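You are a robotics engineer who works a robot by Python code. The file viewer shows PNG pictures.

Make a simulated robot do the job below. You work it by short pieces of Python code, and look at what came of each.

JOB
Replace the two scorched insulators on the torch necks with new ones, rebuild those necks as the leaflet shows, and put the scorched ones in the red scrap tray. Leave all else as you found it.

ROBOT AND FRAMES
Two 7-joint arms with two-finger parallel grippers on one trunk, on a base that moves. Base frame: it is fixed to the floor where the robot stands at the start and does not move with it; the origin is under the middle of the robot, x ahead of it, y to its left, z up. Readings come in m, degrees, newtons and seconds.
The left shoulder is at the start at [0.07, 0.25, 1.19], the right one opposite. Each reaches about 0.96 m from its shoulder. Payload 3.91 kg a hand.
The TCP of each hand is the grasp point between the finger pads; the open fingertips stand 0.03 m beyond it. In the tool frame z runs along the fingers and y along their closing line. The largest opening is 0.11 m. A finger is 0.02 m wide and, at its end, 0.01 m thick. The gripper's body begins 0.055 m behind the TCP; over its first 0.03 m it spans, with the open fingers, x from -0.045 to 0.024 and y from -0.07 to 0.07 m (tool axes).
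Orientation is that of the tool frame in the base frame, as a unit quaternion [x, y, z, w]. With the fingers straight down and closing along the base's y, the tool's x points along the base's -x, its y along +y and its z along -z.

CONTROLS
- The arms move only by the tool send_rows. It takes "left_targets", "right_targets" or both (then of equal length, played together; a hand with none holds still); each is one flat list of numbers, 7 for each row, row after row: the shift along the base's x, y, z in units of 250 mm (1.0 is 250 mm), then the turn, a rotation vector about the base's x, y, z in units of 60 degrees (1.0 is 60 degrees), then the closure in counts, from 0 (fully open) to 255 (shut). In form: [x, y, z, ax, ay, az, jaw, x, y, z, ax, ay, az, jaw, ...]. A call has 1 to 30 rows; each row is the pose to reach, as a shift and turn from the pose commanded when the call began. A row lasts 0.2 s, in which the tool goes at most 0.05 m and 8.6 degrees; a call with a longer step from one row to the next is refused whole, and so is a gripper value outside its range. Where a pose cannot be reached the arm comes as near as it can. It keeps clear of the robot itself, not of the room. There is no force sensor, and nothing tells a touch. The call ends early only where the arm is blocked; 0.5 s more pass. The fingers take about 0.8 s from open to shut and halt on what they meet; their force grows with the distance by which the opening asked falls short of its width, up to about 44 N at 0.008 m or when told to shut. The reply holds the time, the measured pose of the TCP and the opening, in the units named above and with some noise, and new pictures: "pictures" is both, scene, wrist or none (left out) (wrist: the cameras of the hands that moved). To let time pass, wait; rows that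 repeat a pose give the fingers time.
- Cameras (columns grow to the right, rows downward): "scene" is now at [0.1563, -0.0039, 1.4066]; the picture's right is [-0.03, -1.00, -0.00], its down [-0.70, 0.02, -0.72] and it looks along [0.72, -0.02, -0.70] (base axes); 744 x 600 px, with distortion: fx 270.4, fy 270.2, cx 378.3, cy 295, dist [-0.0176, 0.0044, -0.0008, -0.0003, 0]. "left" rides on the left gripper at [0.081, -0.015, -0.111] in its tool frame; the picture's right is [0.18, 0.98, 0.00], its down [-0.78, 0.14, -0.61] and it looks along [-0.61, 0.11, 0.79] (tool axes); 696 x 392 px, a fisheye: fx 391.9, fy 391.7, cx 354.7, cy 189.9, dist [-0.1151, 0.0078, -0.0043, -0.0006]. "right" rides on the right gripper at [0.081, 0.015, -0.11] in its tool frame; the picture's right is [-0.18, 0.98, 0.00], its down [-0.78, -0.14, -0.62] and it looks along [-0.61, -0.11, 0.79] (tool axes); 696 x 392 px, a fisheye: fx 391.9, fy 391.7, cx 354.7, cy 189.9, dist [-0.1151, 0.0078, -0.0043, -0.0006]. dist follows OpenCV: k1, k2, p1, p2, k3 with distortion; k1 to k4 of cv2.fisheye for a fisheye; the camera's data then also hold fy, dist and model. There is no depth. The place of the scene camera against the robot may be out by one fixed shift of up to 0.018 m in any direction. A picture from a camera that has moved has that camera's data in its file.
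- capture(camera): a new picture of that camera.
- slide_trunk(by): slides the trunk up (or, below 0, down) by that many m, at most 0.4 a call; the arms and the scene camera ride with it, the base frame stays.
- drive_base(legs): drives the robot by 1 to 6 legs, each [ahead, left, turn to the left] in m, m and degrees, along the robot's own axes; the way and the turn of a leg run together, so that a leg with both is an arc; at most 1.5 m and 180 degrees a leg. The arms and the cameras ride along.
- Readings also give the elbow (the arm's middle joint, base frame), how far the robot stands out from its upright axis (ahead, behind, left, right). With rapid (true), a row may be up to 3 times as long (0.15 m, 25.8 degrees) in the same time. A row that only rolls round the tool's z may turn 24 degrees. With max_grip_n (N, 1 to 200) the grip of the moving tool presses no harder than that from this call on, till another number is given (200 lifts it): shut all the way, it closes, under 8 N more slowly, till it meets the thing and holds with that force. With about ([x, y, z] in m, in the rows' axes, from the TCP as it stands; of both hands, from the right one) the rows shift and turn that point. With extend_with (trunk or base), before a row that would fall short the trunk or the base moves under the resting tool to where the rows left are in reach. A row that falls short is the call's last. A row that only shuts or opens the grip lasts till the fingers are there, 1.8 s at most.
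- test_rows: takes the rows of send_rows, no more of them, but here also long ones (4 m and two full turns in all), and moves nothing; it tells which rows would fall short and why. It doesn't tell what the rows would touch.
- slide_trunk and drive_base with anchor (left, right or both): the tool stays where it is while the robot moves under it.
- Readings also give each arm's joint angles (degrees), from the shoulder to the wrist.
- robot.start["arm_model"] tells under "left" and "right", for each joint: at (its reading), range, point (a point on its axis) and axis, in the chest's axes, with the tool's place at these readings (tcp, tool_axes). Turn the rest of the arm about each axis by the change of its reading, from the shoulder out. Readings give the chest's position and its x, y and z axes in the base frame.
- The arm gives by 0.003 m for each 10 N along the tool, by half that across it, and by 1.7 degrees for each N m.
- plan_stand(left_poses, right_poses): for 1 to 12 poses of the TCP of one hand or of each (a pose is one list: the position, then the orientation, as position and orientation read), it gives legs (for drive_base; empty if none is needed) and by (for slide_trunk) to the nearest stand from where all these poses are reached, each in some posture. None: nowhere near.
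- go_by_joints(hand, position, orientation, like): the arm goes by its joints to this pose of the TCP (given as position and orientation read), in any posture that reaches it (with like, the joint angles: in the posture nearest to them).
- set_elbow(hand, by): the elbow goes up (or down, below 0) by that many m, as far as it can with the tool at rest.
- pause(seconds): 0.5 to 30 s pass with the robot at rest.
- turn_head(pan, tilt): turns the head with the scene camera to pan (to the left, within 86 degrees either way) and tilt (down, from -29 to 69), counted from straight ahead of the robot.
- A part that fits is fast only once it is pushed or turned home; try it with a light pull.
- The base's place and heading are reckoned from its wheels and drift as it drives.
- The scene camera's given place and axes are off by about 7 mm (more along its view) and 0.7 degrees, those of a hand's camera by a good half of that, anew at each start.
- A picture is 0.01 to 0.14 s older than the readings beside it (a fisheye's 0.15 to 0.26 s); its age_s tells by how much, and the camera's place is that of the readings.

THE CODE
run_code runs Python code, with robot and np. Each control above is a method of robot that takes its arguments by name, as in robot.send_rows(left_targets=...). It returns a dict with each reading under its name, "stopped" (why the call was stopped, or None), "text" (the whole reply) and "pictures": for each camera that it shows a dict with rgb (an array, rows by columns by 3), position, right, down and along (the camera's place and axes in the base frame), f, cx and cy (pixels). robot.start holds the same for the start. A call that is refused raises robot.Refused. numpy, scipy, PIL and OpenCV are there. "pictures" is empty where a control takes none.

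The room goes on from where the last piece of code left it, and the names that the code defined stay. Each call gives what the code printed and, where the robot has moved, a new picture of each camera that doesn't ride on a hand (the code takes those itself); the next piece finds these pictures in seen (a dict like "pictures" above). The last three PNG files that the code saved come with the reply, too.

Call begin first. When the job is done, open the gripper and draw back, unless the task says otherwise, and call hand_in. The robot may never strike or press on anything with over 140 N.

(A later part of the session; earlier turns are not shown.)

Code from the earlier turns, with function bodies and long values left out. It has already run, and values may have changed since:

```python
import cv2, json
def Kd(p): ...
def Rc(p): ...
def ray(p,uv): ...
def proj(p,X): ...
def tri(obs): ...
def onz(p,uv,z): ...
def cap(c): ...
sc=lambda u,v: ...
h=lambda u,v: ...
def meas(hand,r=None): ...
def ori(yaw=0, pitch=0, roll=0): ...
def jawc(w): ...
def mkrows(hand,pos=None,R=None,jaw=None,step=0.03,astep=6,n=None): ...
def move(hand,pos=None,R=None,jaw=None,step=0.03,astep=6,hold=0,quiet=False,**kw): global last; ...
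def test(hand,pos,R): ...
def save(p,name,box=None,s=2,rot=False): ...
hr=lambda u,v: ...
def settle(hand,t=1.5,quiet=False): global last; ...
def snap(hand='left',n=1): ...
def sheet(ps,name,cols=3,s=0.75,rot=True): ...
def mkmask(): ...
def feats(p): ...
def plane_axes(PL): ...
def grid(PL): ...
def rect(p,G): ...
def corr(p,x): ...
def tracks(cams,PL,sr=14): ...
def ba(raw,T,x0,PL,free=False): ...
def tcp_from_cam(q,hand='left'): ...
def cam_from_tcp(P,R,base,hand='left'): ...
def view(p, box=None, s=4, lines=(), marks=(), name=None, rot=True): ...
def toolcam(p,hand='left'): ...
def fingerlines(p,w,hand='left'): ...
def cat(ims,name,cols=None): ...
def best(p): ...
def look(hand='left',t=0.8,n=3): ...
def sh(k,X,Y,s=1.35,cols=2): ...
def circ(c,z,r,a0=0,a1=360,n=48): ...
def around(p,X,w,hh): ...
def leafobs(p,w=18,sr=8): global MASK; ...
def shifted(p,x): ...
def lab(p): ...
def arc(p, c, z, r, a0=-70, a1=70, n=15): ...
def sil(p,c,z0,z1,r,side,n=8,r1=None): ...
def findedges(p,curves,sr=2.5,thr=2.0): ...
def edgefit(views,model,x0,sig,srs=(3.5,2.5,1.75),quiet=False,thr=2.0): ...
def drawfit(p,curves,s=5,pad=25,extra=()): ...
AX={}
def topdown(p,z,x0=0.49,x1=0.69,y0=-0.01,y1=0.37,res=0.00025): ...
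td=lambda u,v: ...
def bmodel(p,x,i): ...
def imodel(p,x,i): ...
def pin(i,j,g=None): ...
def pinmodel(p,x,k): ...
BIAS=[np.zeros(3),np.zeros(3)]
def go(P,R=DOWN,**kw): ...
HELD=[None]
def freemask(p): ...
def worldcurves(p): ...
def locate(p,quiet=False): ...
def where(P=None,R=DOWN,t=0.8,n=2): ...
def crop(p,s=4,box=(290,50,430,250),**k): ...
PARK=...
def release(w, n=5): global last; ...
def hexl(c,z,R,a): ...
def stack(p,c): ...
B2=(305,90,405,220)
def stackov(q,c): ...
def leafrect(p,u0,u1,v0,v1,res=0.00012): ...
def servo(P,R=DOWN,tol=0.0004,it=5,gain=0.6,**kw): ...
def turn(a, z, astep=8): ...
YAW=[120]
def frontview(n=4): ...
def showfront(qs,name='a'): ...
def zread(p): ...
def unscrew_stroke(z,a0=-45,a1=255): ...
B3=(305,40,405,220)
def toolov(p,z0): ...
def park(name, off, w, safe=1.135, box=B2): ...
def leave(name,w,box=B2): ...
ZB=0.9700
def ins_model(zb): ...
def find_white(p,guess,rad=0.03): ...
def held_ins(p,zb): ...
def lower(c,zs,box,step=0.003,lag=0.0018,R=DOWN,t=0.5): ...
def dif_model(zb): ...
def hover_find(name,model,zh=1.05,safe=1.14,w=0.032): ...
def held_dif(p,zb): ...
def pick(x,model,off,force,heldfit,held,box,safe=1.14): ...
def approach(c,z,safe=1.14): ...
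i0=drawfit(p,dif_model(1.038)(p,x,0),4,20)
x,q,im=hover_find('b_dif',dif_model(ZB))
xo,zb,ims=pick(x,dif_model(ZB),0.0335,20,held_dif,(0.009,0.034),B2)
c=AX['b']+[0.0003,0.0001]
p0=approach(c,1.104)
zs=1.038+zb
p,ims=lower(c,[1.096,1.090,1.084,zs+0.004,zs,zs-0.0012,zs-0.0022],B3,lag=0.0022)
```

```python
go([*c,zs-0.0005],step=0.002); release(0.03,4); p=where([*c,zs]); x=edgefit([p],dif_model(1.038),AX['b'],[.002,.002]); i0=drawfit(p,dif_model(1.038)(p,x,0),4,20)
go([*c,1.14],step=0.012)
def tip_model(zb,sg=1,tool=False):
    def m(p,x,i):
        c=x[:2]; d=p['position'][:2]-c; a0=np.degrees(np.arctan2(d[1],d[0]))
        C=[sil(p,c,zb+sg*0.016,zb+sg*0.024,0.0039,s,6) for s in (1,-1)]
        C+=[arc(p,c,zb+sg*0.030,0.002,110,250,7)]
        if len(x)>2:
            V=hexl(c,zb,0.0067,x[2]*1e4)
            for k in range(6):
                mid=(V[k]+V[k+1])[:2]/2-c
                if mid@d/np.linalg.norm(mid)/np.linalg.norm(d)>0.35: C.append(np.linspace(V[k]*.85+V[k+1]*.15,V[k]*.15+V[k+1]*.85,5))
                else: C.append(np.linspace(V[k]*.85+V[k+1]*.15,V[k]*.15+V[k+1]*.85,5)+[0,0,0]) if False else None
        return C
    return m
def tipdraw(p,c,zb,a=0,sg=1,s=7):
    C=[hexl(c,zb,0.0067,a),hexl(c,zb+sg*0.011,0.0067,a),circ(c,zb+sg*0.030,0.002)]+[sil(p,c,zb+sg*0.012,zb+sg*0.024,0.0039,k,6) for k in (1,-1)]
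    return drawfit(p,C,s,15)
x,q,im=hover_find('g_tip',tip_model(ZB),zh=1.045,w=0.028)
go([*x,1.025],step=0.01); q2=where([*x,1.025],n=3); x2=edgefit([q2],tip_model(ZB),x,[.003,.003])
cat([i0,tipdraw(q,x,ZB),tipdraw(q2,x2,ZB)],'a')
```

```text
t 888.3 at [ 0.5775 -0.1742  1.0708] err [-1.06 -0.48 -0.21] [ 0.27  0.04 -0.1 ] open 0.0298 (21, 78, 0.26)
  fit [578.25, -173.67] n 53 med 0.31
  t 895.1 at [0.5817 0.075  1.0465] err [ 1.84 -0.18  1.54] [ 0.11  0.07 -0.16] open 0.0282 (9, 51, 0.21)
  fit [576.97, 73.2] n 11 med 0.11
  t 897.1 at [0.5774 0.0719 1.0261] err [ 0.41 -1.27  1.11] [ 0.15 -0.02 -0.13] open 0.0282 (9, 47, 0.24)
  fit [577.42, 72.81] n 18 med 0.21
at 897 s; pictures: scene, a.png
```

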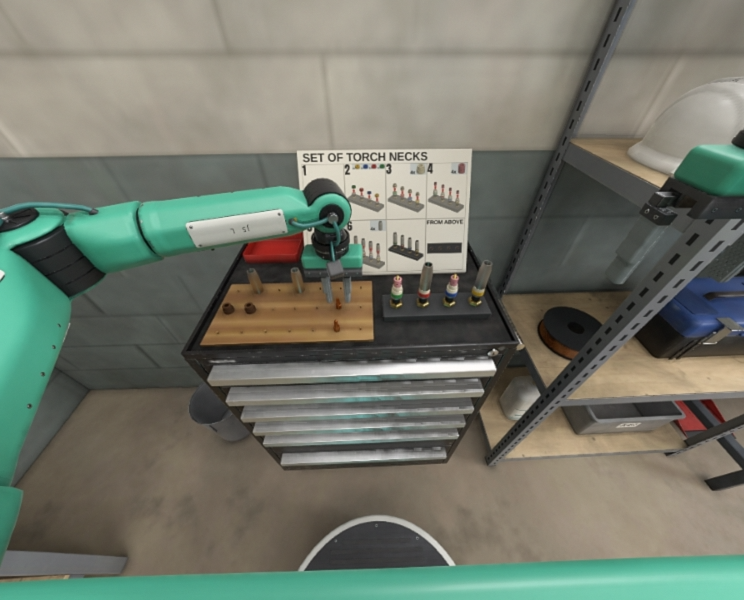

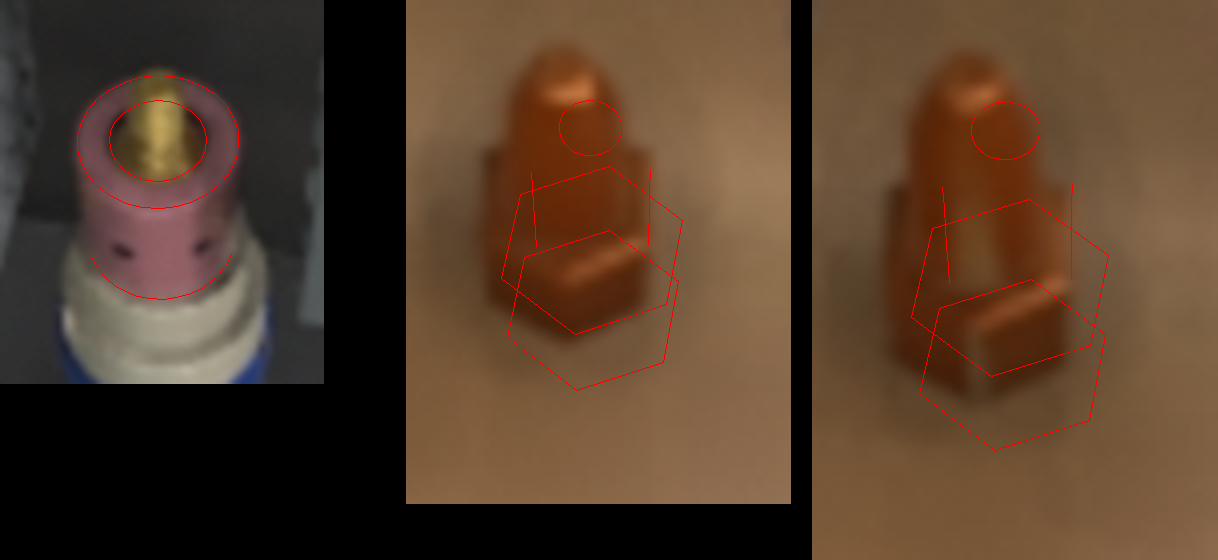

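```python
from scipy.optimize import minimize
def tipmask(p,c,zb,a,box,sg=1,S=6,dt=(0,0)):
    x0,y0,x1,y1=box; m=np.zeros(((y1-y0)*S,(x1-x0)*S),np.uint8); c=np.array(c); dt=np.array(dt)
    for X in [np.vstack([hexl(c,zb,0.0067,a),hexl(c+dt*.37,zb+sg*0.011,0.0067,a)]),np.vstack([circ(c+dt*.37,zb+sg*0.011,0.004),circ(c+dt*.8,zb+sg*0.024,0.004),circ(c+dt,zb+sg*0.030,0.002)])]:
        uv=(proj(p,X)+.5-[x0,y0])*S-.5; cv2.fillConvexPoly(m,cv2.convexHull((uv*16).astype(np.int32)),255,cv2.LINE_8,4)
    return cv2.GaussianBlur(cv2.resize(m.astype(np.float32)/255,(x1-x0,y1-y0),interpolation=cv2.INTER_AREA),(0,0),0.9)
def tipfit(p,g,zb,sg=1,a0=0):
    u,v=proj(p,[*g,zb+sg*0.012]); box=(int(u-28),int(v-45),int(u+28),int(v+45)); I=p['rgb'][box[1]:box[3],box[0]:box[2]].astype(float)+8
    F=np.log(I[...,0]/(I[...,1]+I[...,2])*2); F=np.clip(F,np.percentile(F,45),np.percentile(F,88)); F=(F-F.mean())/F.std()
    def cost(x):
        m=tipmask(p,g+x[:2]/1000,zb,x[2]*10,box,sg); return -((m-m.mean())*F).mean()/m.std()
    f=min((minimize(cost,[0,0,a/10],method='Nelder-Mead',options=dict(initial_simplex=np.array([0,0,a/10])+np.vstack([np.zeros(3),np.eye(3)]),xatol=0.02,fatol=1e-5)) for a in (a0,a0+30)),key=lambda f:f.fun)
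    print('  tip',np.round(g*1000+f.x[:2],2),'angle',round(f.x[2]*10,1),'corr',round(-f.fun,3)); return g+f.x[:2]/1000,f.x[2]*10
xa,aa=tipfit(q,PARK['g_tip'],ZB); xb2,ab=tipfit(q2,PARK['g_tip'],ZB)
cat([tipdraw(q,xa,ZB,aa),tipdraw(q2,xb2,ZB,ab)],'a')
```

```text
tip [580.4   75.69] angle 8.3 corr 0.993
  tip [580.4   75.59] angle 8.3 corr 0.976
at 897 s; pictures: a.png
```

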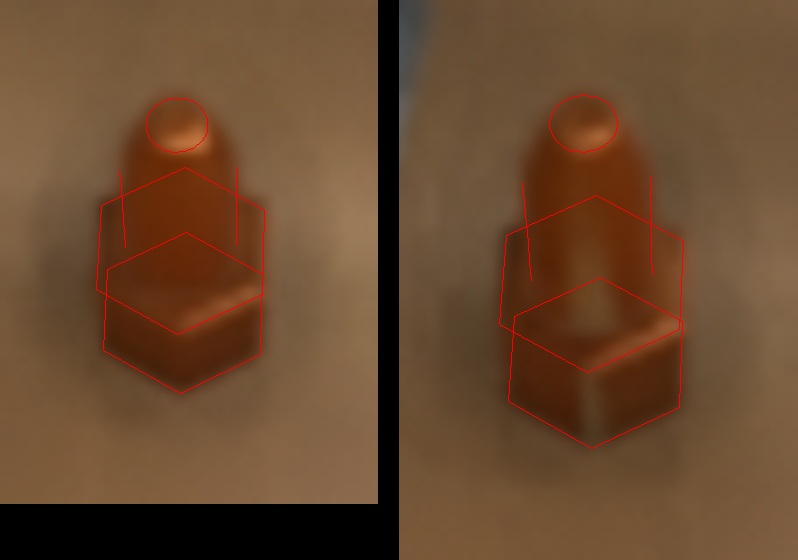

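```python
def pick_tip(x):
    P=np.array([*x,ZB+0.0317])
    go([*x,1.02],step=0.008); servo([*x,1.012],it=2,tol=0.0006); go(P,step=0.004); p0=servo(P,it=4,tol=0.0004)
    move('left',jaw=255,max_grip_n=200,quiet=True,hold=1); HELD[0]=(0.007,0.032)
    p1=where(P,n=3); zb=p1['tcp'][2]-ZB
    go(P+[0,0,0.012],step=0.003); go([*x,1.14],step=0.02); p2=where([*x,1.14],n=3)
    xo,a=tipfit(toolcam(p2),np.zeros(2),zb,-1); print('zb',zb)
    return xo,zb,[crop(p0,6,B2),tipdraw(toolcam(p1),xo,zb,a,-1),tipdraw(toolcam(p2),xo,zb,a,-1)]
xo,zb,ims=pick_tip(xb2); cat(ims,'a')
```

```text
t 899.3 at [0.5805 0.0745 1.0138] err [ 0.1  -1.13  1.81] [ 0.14 -0.04 -0.12] open 0.0282 (8, 30, 0.2)
  t 900.4 at [0.5805 0.0746 1.013 ] err [ 0.1  -1.01  1.03] [ 0.12  0.   -0.11] open 0.0282 (8, 31, 0.23)
  t 902.5 at [0.5801 0.0747 1.0012] err [-0.28 -0.93 -0.46] [ 0.15 -0.06 -0.08] open 0.0282 (7, 31, 0.18)
  t 903.7 at [0.5803 0.0758 1.0015] err [-0.12  0.18 -0.21] [ 0.14 -0.03 -0.11] open 0.0282 (7, 32, 0.24)
  t 905.3 at [0.5803 0.0758 1.0018] err [-0.06  0.22  0.09] [-0.35  0.05 -0.1 ] open 0.0127 (7, 32, 0.21)
  t 909.3 at [0.5805 0.077  1.1396] err [ 0.11  1.42 -0.37] [-0.27  0.1  -0.16] open 0.0127 (45, 59, 0.13)
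  tip [1.06 0.04] angle 52.2 corr 0.881
zb 0.03178880257228389
at 909 s; pictures: scene, a.png
```

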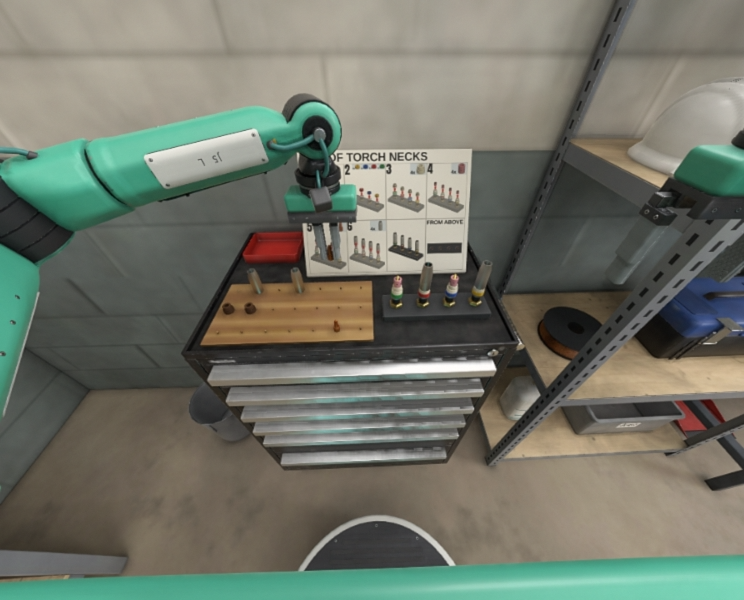

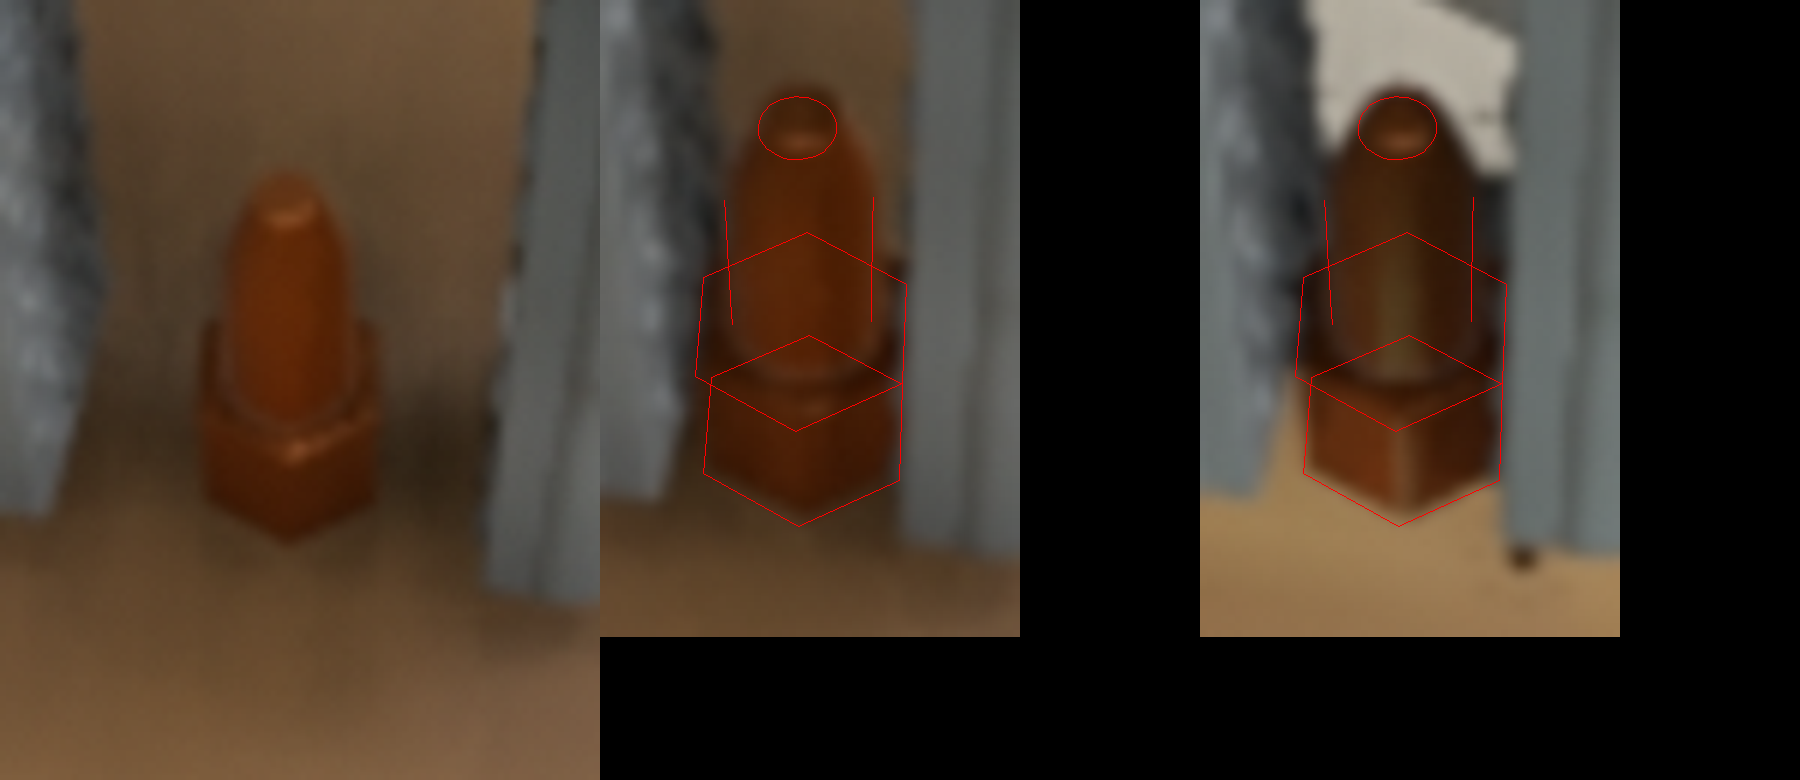

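```python
c=AX['g'].copy()
go([*c,1.14]); p=where([*c,1.14],n=3); BIAS[0]-=0.7*(p['tcp']-[*c,1.14])
xo,a=tipfit(toolcam(p),np.zeros(2),zb,-1); im=tipdraw(toolcam(p),xo,zb,a,-1)
cat([im,crop(p,4,B3)],'a')
```

```text
t 911.6 at [ 0.5759 -0.0522  1.1399] err [-0.68  2.24 -0.06] [-0.12 -0.17 -0.14] open 0.0127 (18, 75, 0.21)
  tip [0.69 0.17] angle -7.9 corr 0.974
at 912 s; pictures: scene, a.png
```

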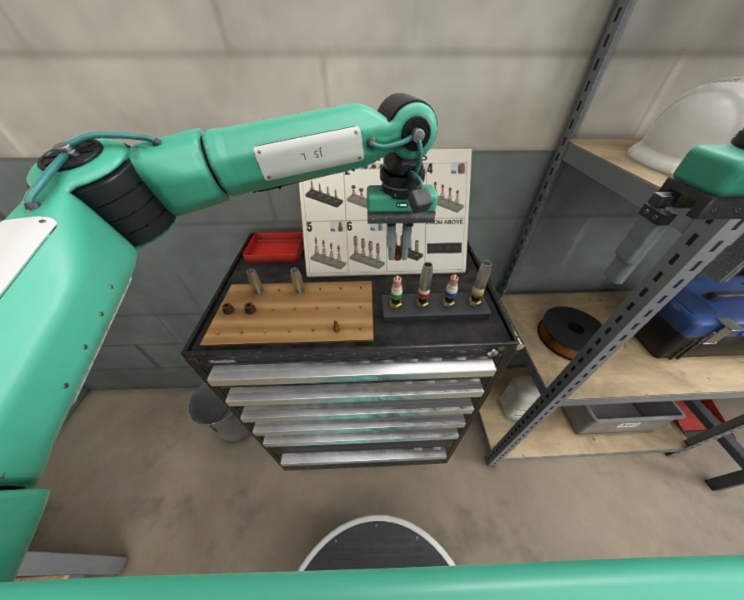

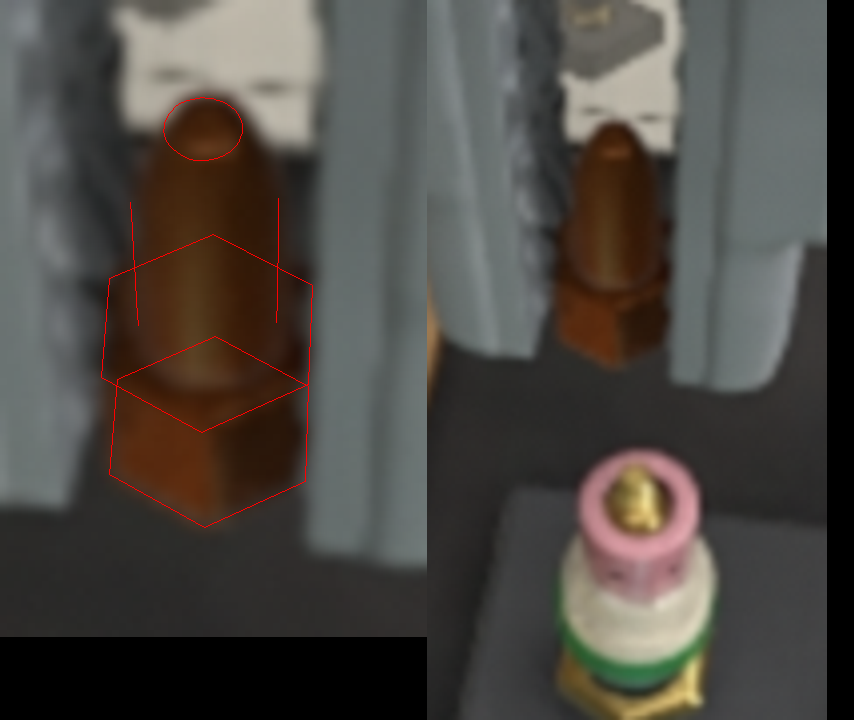

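```python
cc=AX['g']+[0.0005,-0.0001]
go([*cc,1.103],step=0.008); p0=servo([*cc,1.103],tol=0.0003,it=6)
p,ims=lower(cc,[1.099,1.096,1.094,1.092,1.0905,1.089],B3,step=0.002,lag=0.0016)
cat([crop(p0,3,B3)]+ims,'a',4)
```

```text
t 914.2 at [ 0.5776 -0.0549  1.1034] err [ 0.48 -0.38  0.37] [-0.13 -0.2  -0.13] open 0.0127 (5, 73, 0.17)
  t 915.3 at [ 0.5776 -0.0549  1.1034] err [ 0.47 -0.32  0.39] [-0.13 -0.2  -0.13] open 0.0126 (6, 71, 0.18)
  t 916.4 at [ 0.5776 -0.0549  1.1034] err [ 0.48 -0.37  0.37] [-0.13 -0.19 -0.13] open 0.0126 (5, 72, 0.17)
  t 917.6 at [ 0.5768 -0.0539  1.1023] err [-0.28  0.6  -0.66] [-0.15 -0.21 -0.12] open 0.0126 (4, 68, 0.17)
  t 919.0 at [ 0.5772 -0.0541  1.1025] err [ 0.13  0.46 -0.49] [-0.04  0.14  0.19] open 0.0126 (5, 72, 0.2)
  t 920.3 at [ 0.5765 -0.0542  1.1034] err [-0.57  0.38  0.44] [-0.04  0.13  0.2 ] open 0.0126 (4, 72, 0.17)
  t 921.5 at [ 0.5773 -0.0544  1.0996] err [0.15 0.13 0.61] [-0.03  0.14  0.19] open 0.0126 (5, 74, 0.19)
  t 922.7 at [ 0.5775 -0.0546  1.096 ] err [ 0.38 -0.02  0.04] [-0.02  0.15  0.19] open 0.0126 (4, 71, 0.21)
  t 923.7 at [ 0.5774 -0.0546  1.0941] err [ 0.32 -0.04  0.13] [-0.04  0.18  0.19] open 0.0126 (4, 73, 0.22)
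  t 924.9 at [ 0.577  -0.0541  1.0913] err [-0.06  0.48 -0.65] [-0.03  0.15  0.21] open 0.0126 (4, 71, 0.18)
  t 925.8 at [ 0.577  -0.0541  1.0913] err [-0.11  0.47  0.83] [-0.01  0.15  0.19] open 0.0126 (4, 72, 0.17)
  t 926.9 at [ 0.577  -0.0541  1.0913] err [-0.13  0.46  2.35] [-0.    0.14  0.19] open 0.0126 (4, 71, 0.2)
  resistance
at 927 s; pictures: scene, a.png
```

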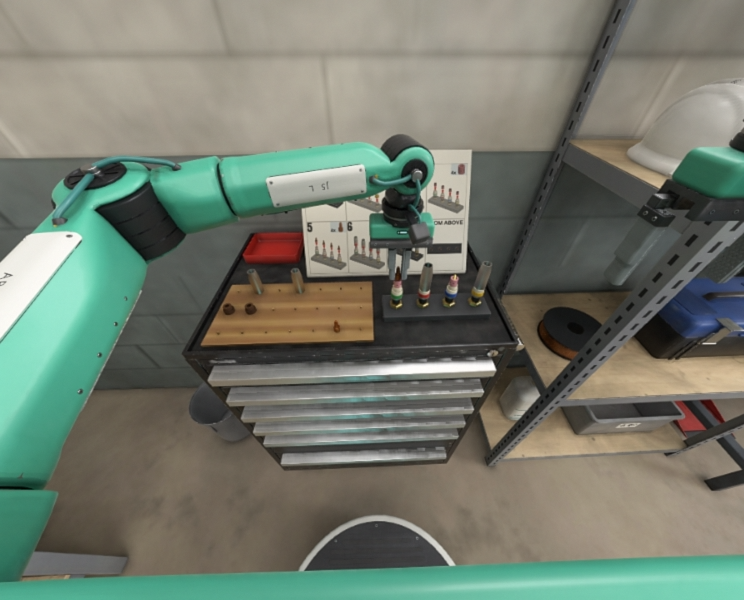

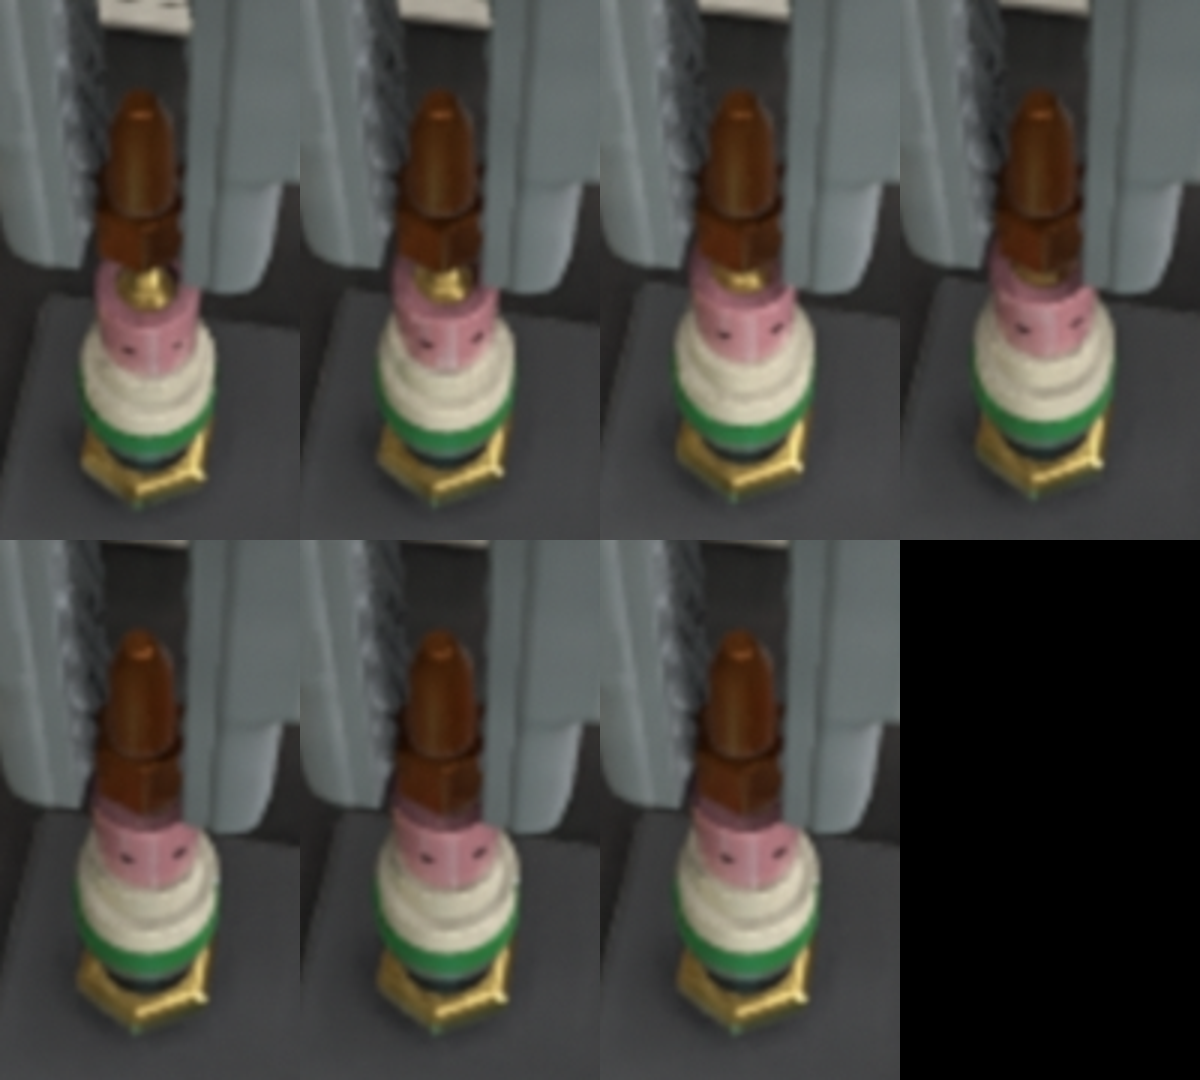

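```python
c=AX['g'].copy(); YAW[0]=0
turn(255,1.0908); p=where([*c,1.0908],ori(255),t=0.5); ims=[crop(p,4,B2)]
go([*c,1.0892],ori(255),step=0.002)
for a in (155,55,-45):
    turn(a,1.089); p=where([*c,1.089],ori(a),t=0.5); ims.append(crop(p,4,B2))
go([*c,1.0935],ori(-45),step=0.002); p=where([*c,1.0935],ori(-45),t=0.5); ims.append(crop(p,4,B2))
cat(ims,'a')
```

```text
t 935.4 at [ 0.5765 -0.0549  1.0906] err [-0.07 -0.49 -0.18] [0.05 0.22 0.18] open 0.0126 (44, 13, 0.37)
  t 939.8 at [ 0.576  -0.0543  1.0904] err [-0.64  0.15  1.4 ] [0.37 0.47 0.5 ] open 0.0119 (0, 70, 0.24)
  t 943.7 at [ 0.577  -0.0544  1.0907] err [0.35 0.09 1.66] [ 0.63 -0.03  0.59] open 0.0118 (25, 20, 0.34)
  t 947.4 at [ 0.5771 -0.055   1.0898] err [ 0.47 -0.5   0.83] [ 0.17 -0.1   0.82] open 0.0118 (56, 60, 0.34)
  t 948.6 at [ 0.5771 -0.0549  1.0899] err [ 0.53 -0.47 -3.6 ] [ 0.18 -0.01  0.82] open 0.0118 (56, 61, 0.32)
at 949 s; pictures: scene, a.png
```

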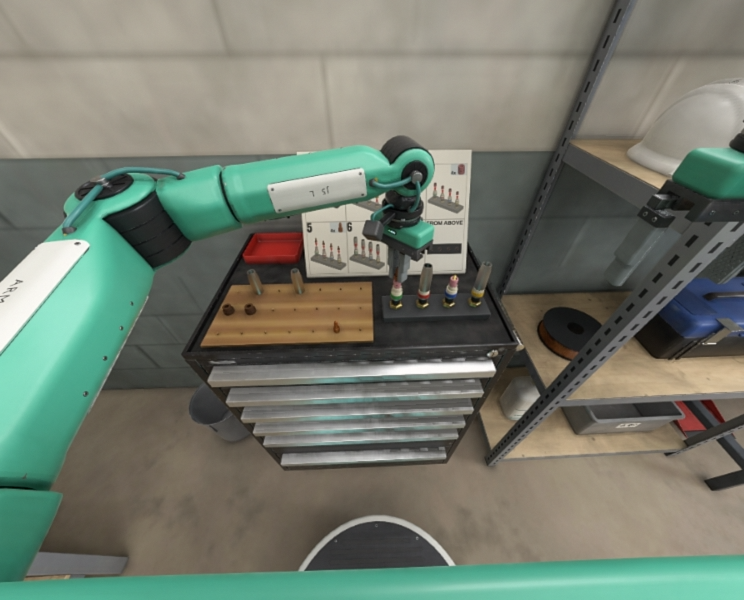

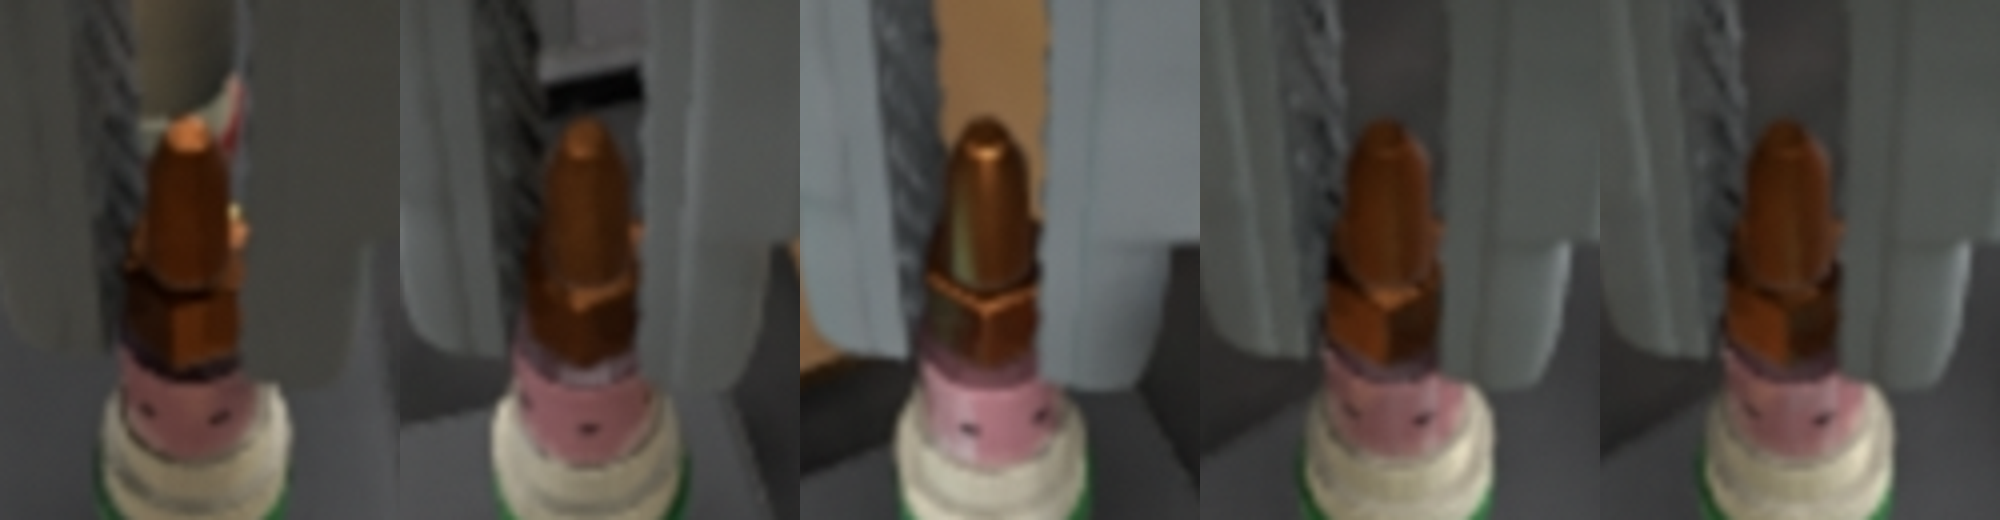

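```python
def screw_stroke(z,angles,first=255):
    # lets go, turns back, grips and turns clockwise
    go([*c,z+0.0003],ori(YAW[0]),step=0.002); settle('left',0.5,True); release(0.026,3)
    turn(first,z); p0=where([*c,z],ori(first),t=0.5)
    move('left',jaw=255,quiet=True,hold=1); HELD[0]=(0.007,0.032)
    p=where([*c,z],ori(first),t=0.5); ims=[crop(p,3,B2)]
    for a in angles:
        turn(a,z-0.0012); p=where([*c,z-0.0012],ori(a),t=0.5); ims.append(crop(p,3,B2))
    return p,ims
allims=[]
for z in (1.0900,1.0894,1.0888):
    p,ims=screw_stroke(z,(155,55,-45)); allims+=ims
cat(allims,'a',4)
```

```text
t 960.7 at [ 0.5767 -0.0553  1.0901] err [ 0.12 -0.86  0.09] [-0.    0.08  0.05] open 0.0257 (43, 16, 0.48)
  t 961.9 at [ 0.5765 -0.0555  1.0896] err [-0.07 -1.03 -0.36] [0.24 0.33 0.04] open 0.0125 (43, 9, 0.23)
  t 965.8 at [ 0.5758 -0.0541  1.0895] err [-0.79  0.34  0.7 ] [ 0.36  0.52 -0.04] open 0.0124 (0, 69, 0.22)
  t 969.5 at [ 0.577  -0.054   1.0897] err [0.4  0.41 0.85] [0.44 0.   0.13] open 0.0123 (25, 19, 0.4)
  t 973.4 at [ 0.5773 -0.055   1.089 ] err [ 0.69 -0.55  0.21] [-0.07 -0.09 -0.01] open 0.0122 (55, 60, 0.34)
  t 985.1 at [ 0.5776 -0.0555  1.0892] err [ 1.   -1.06 -0.19] [0.33 0.02 0.08] open 0.0264 (43, 18, 0.57)
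  t 986.3 at [ 0.5764 -0.0554  1.0892] err [-0.16 -0.99 -0.21] [ 0.05  0.15 -0.02] open 0.0126 (42, 10, 0.18)
  t 990.3 at [ 0.5757 -0.0541  1.0891] err [-0.9   0.33  0.87] [ 0.36  0.37 -0.14] open 0.0126 (0, 69, 0.28)
  t 994.1 at [ 0.5769 -0.054   1.0891] err [0.34 0.4  0.89] [ 0.52 -0.17  0.22] open 0.0126 (25, 19, 0.34)
  t 998.0 at [ 0.5773 -0.0551  1.0885] err [ 0.74 -0.68  0.28] [0.23 0.1  0.29] open 0.0126 (55, 57, 0.32)
  t 1010.7 at [ 0.5766 -0.0555  1.0888] err [-0.03 -1.08 -0.03] [0.09 0.05 0.05] open 0.0257 (43, 15, 0.33)
  t 1011.9 at [ 0.5764 -0.0556  1.0887] err [-0.22 -1.13 -0.08] [0.18 0.13 0.05] open 0.0119 (42, 11, 0.27)
  t 1016.0 at [ 0.5757 -0.0542  1.0887] err [-0.89  0.29  1.08] [ 0.42  0.37 -0.14] open 0.0118 (0, 71, 0.22)
  t 1019.9 at [ 0.5771 -0.0542  1.089 ] err [0.49 0.27 1.39] [0.63 0.03 0.01] open 0.0118 (25, 19, 0.37)
  t 1023.7 at [ 0.5774 -0.0552  1.0881] err [ 0.77 -0.73  0.49] [0.13 0.04 0.11] open 0.0118 (55, 58, 0.29)
at 1024 s; pictures: scene, a.png
```

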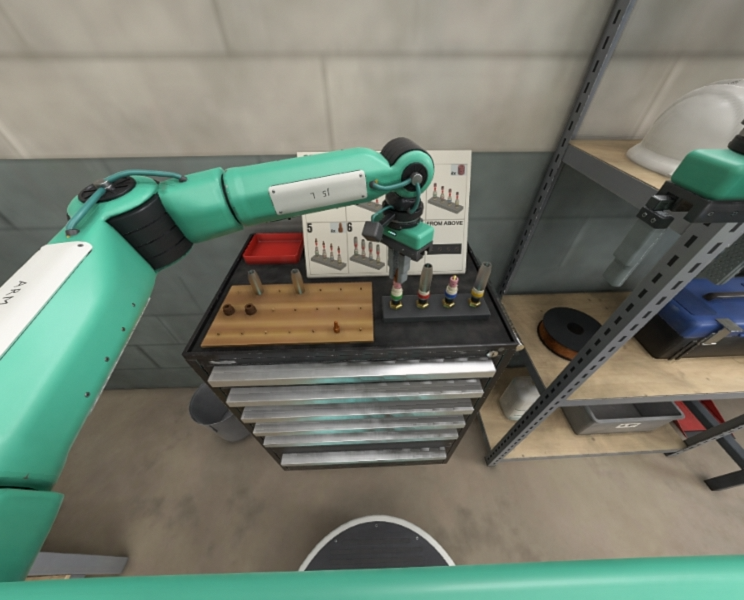

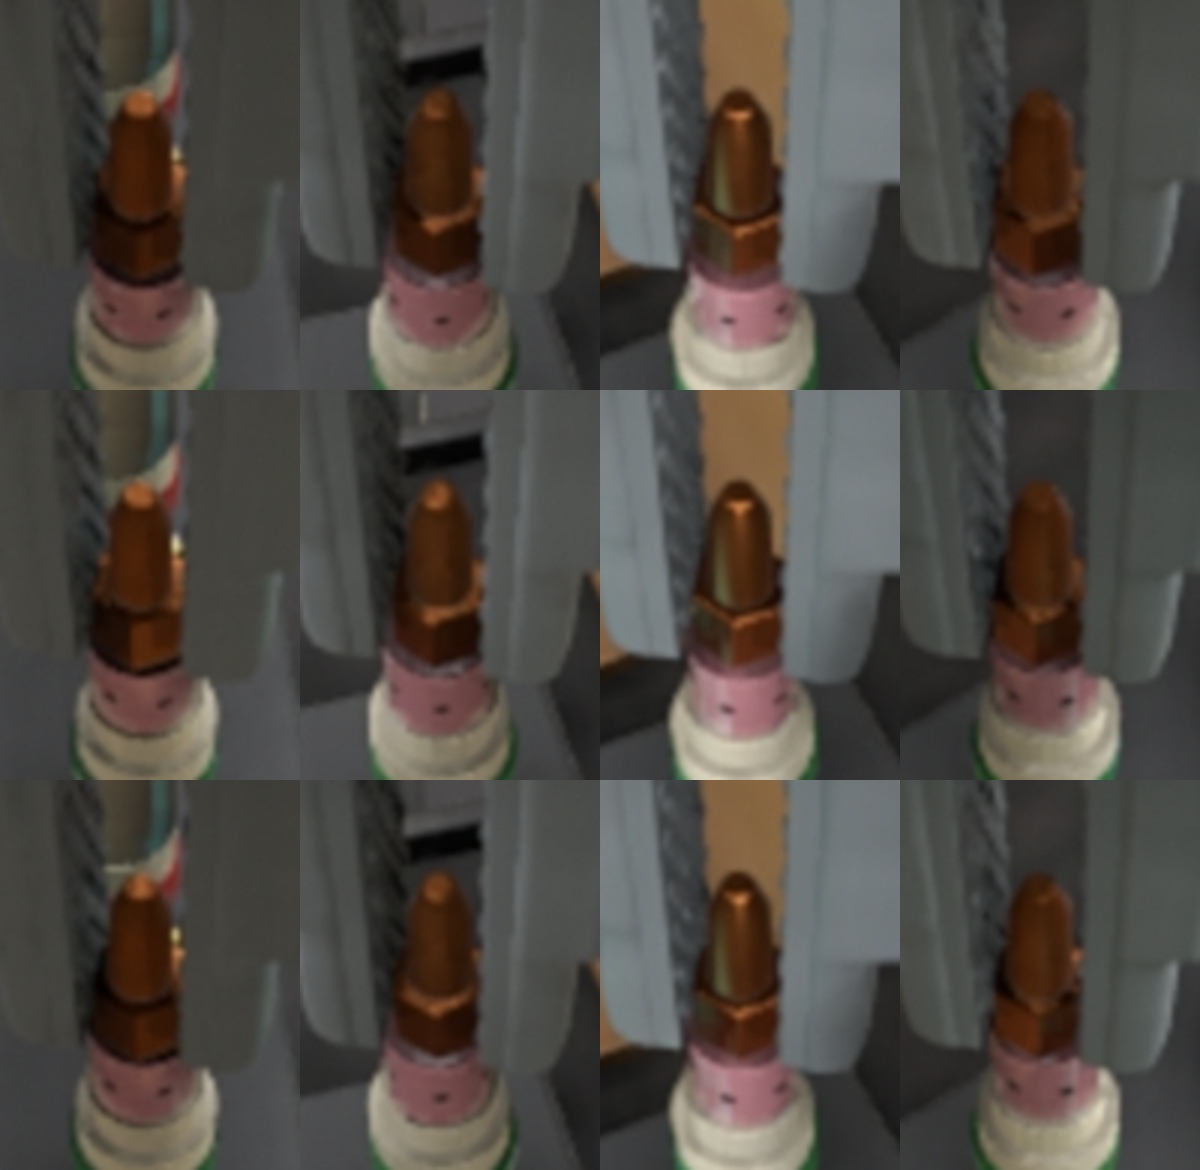

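```python
B6=(322,95,392,185)
def screw_more(z,angles):
    ims=[]
    for a in angles:
        turn(a,z-0.0012,astep=5); p=where([*c,z-0.0012],ori(a),t=0.5); ims.append(crop(p,5,B6))
    return p,ims
z=1.0882
p,ims=screw_stroke(z,()); ims=[crop(p,5,B6)]
p,i2=screw_more(z,(175,115,90,65,45,25,5)); cat(ims+i2,'a',4)
```

```text
t 1035.7 at [ 0.5769 -0.0555  1.0881] err [ 0.27 -1.07 -0.08] [0.31 0.27 0.05] open 0.0258 (42, 14, 0.35)
  t 1036.9 at [ 0.5765 -0.0555  1.0883] err [-0.1  -1.07  0.05] [0.42 0.36 0.03] open 0.0126 (42, 11, 0.41)
  t 1041.0 at [ 0.5754 -0.0548  1.0882] err [-1.19 -0.38  1.21] [0.56 0.2  0.13] open 0.0125 (0, 57, 0.31)
  t 1044.2 at [ 0.5764 -0.0543  1.0888] err [-0.24  0.18  1.82] [0.49 0.26 0.14] open 0.0125 (41, 34, 0.18)
  t 1046.1 at [ 0.5765 -0.0542  1.0886] err [-0.13  0.22  1.64] [0.41 0.07 0.29] open 0.0125 (45, 25, 0.21)
  t 1047.9 at [ 0.5768 -0.0542  1.0886] err [0.17 0.28 1.64] [ 0.37 -0.01  0.03] open 0.0127 (33, 21, 0.33)
  t 1049.5 at [ 0.5768 -0.054   1.0884] err [0.21 0.47 1.43] [ 0.31 -0.24  0.03] open 0.0127 (17, 21, 0.25)
  t 1051.1 at [ 0.5772 -0.054   1.088 ] err [0.57 0.41 1.01] [ 0.15 -0.34  0.01] open 0.0127 (18, 36, 0.33)
  t 1052.7 at [ 0.5772 -0.0541  1.0881] err [0.56 0.3  1.05] [ 0.15 -0.19  0.43] open 0.0127 (6, 71, 0.22)
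at 1053 s; pictures: scene, a.png
```

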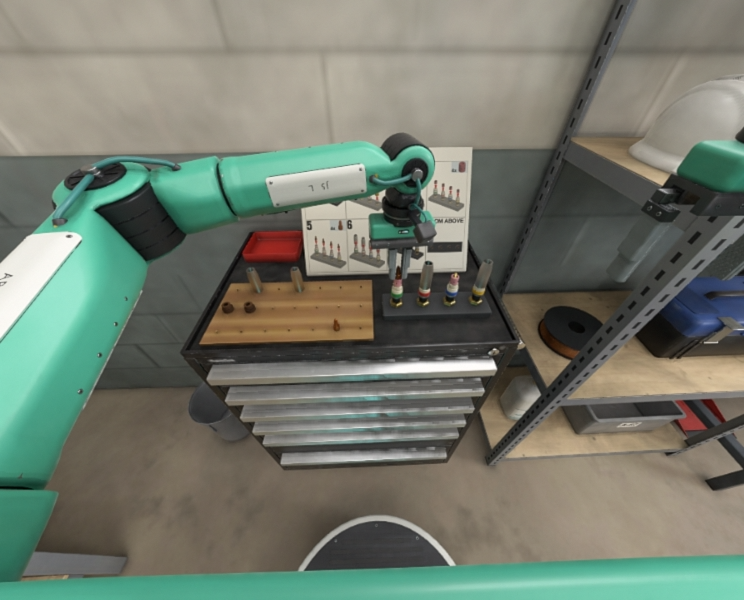

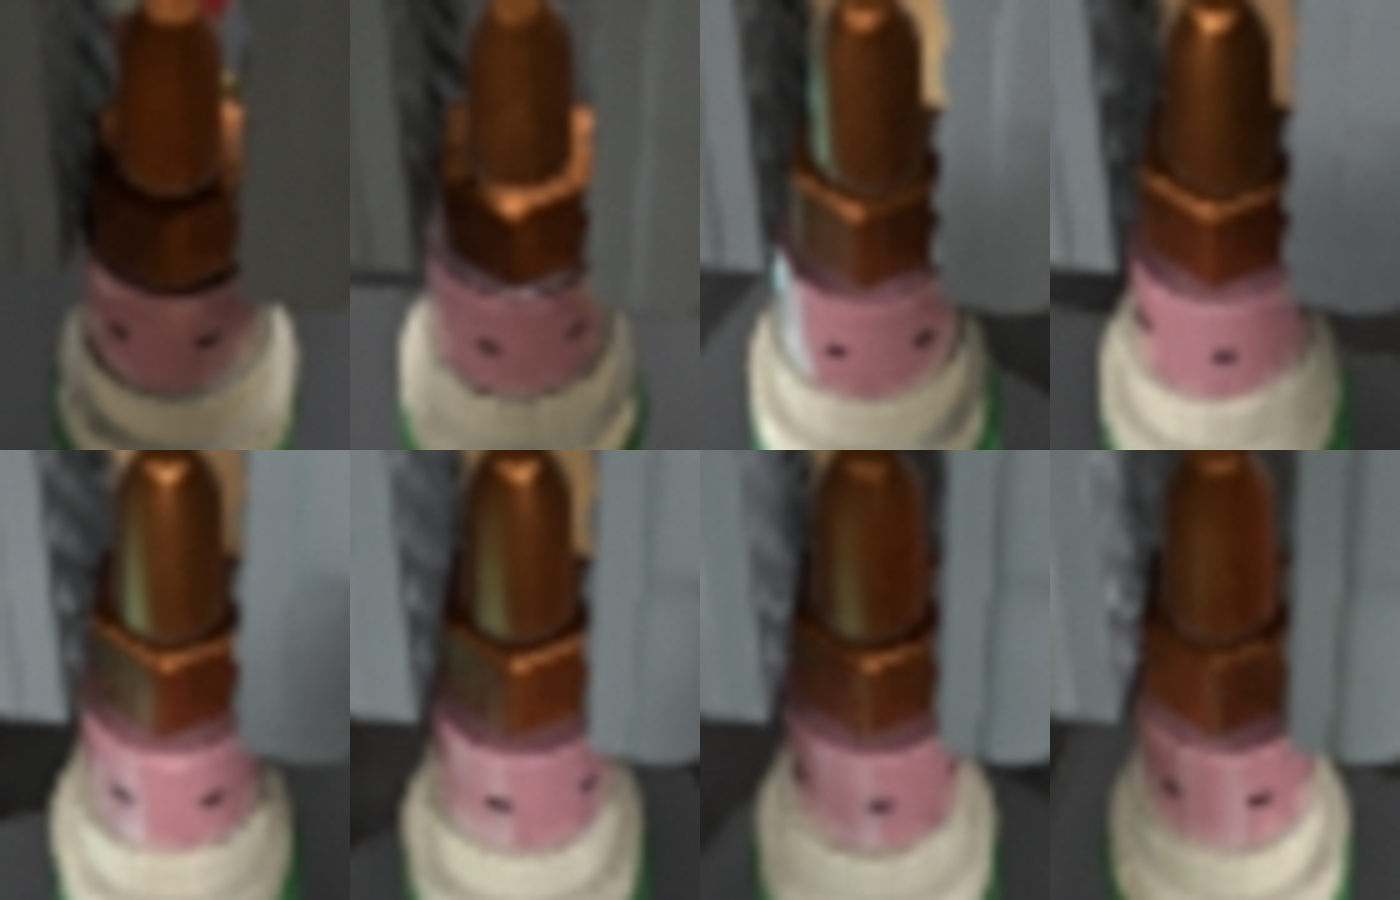

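```python
p,ims=screw_more(z,(-12,-28,-45)); cat(ims,'a',4)
```

```text
t 1054.4 at [ 0.5772 -0.0545  1.0879] err [ 0.64 -0.06  0.92] [ 0.15 -0.14  0.12] open 0.0128 (15, 70, 0.22)
  t 1056.0 at [ 0.5773 -0.0547  1.0879] err [ 0.65 -0.29  0.91] [ 0.27 -0.13  0.37] open 0.0128 (39, 72, 0.21)
  t 1057.6 at [ 0.5772 -0.0549  1.0878] err [ 0.58 -0.49  0.8 ] [0.23 0.05 0.07] open 0.0128 (54, 55, 0.26)
at 1058 s; pictures: scene, a.png
```

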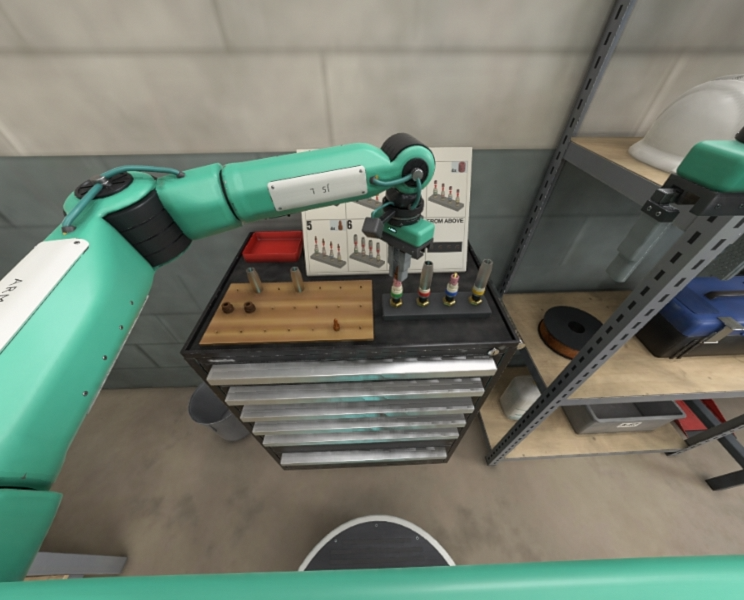

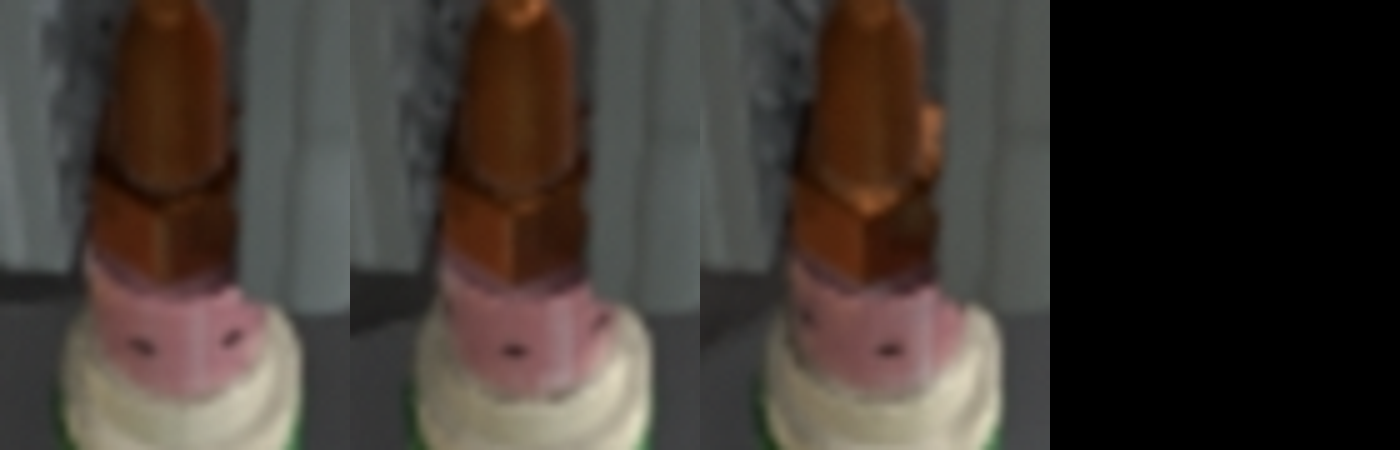

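```python
z=1.0877
p,ims=screw_stroke(z,(),first=135); ims=[crop(p,5,B6)]
p,i2=screw_more(z,(110,85,60,35,10,-15,-40)); cat(ims+i2,'a',4)
```

```text
t 1066.0 at [ 0.5767 -0.0563  1.0888] err [ 0.08 -1.8   1.09] [ 0.19 -0.01  0.01] open 0.0254 (13, 61, 0.28)
  t 1067.3 at [ 0.5776 -0.0558  1.0887] err [ 0.98 -1.37  0.98] [ 0.28 -0.06  0.1 ] open 0.0125 (14, 58, 0.29)
  t 1069.4 at [ 0.5772 -0.0562  1.0885] err [ 0.57 -1.79  2.02] [ 0.14 -0.07  0.29] open 0.0126 (46, 32, 0.17)
  t 1071.2 at [ 0.5763 -0.0573  1.0884] err [-0.31 -2.86  1.86] [0.18 0.2  0.2 ] open 0.0122 (44, 22, 0.21)
  t 1073.1 at [ 0.5752 -0.0569  1.0881] err [-1.39 -2.42  1.65] [0.29 0.16 0.21] open 0.0122 (30, 22, 0.39)
  t 1074.9 at [ 0.5749 -0.0557  1.0877] err [-1.71 -1.27  1.22] [0.27 0.26 0.1 ] open 0.0121 (17, 33, 0.38)
  t 1076.7 at [ 0.5755 -0.0545  1.0875] err [-1.14 -0.04  1.04] [0.11 0.33 0.09] open 0.0121 (9, 71, 0.23)
  t 1078.5 at [ 0.5759 -0.0542  1.0873] err [-0.72  0.22  0.82] [0.25 0.09 0.22] open 0.0121 (21, 73, 0.22)
  t 1080.3 at [ 0.5771 -0.0548  1.0871] err [ 0.51 -0.37  0.55] [0.21 0.11 0.08] open 0.0121 (56, 64, 0.29)
at 1080 s; pictures: scene, a.png
```

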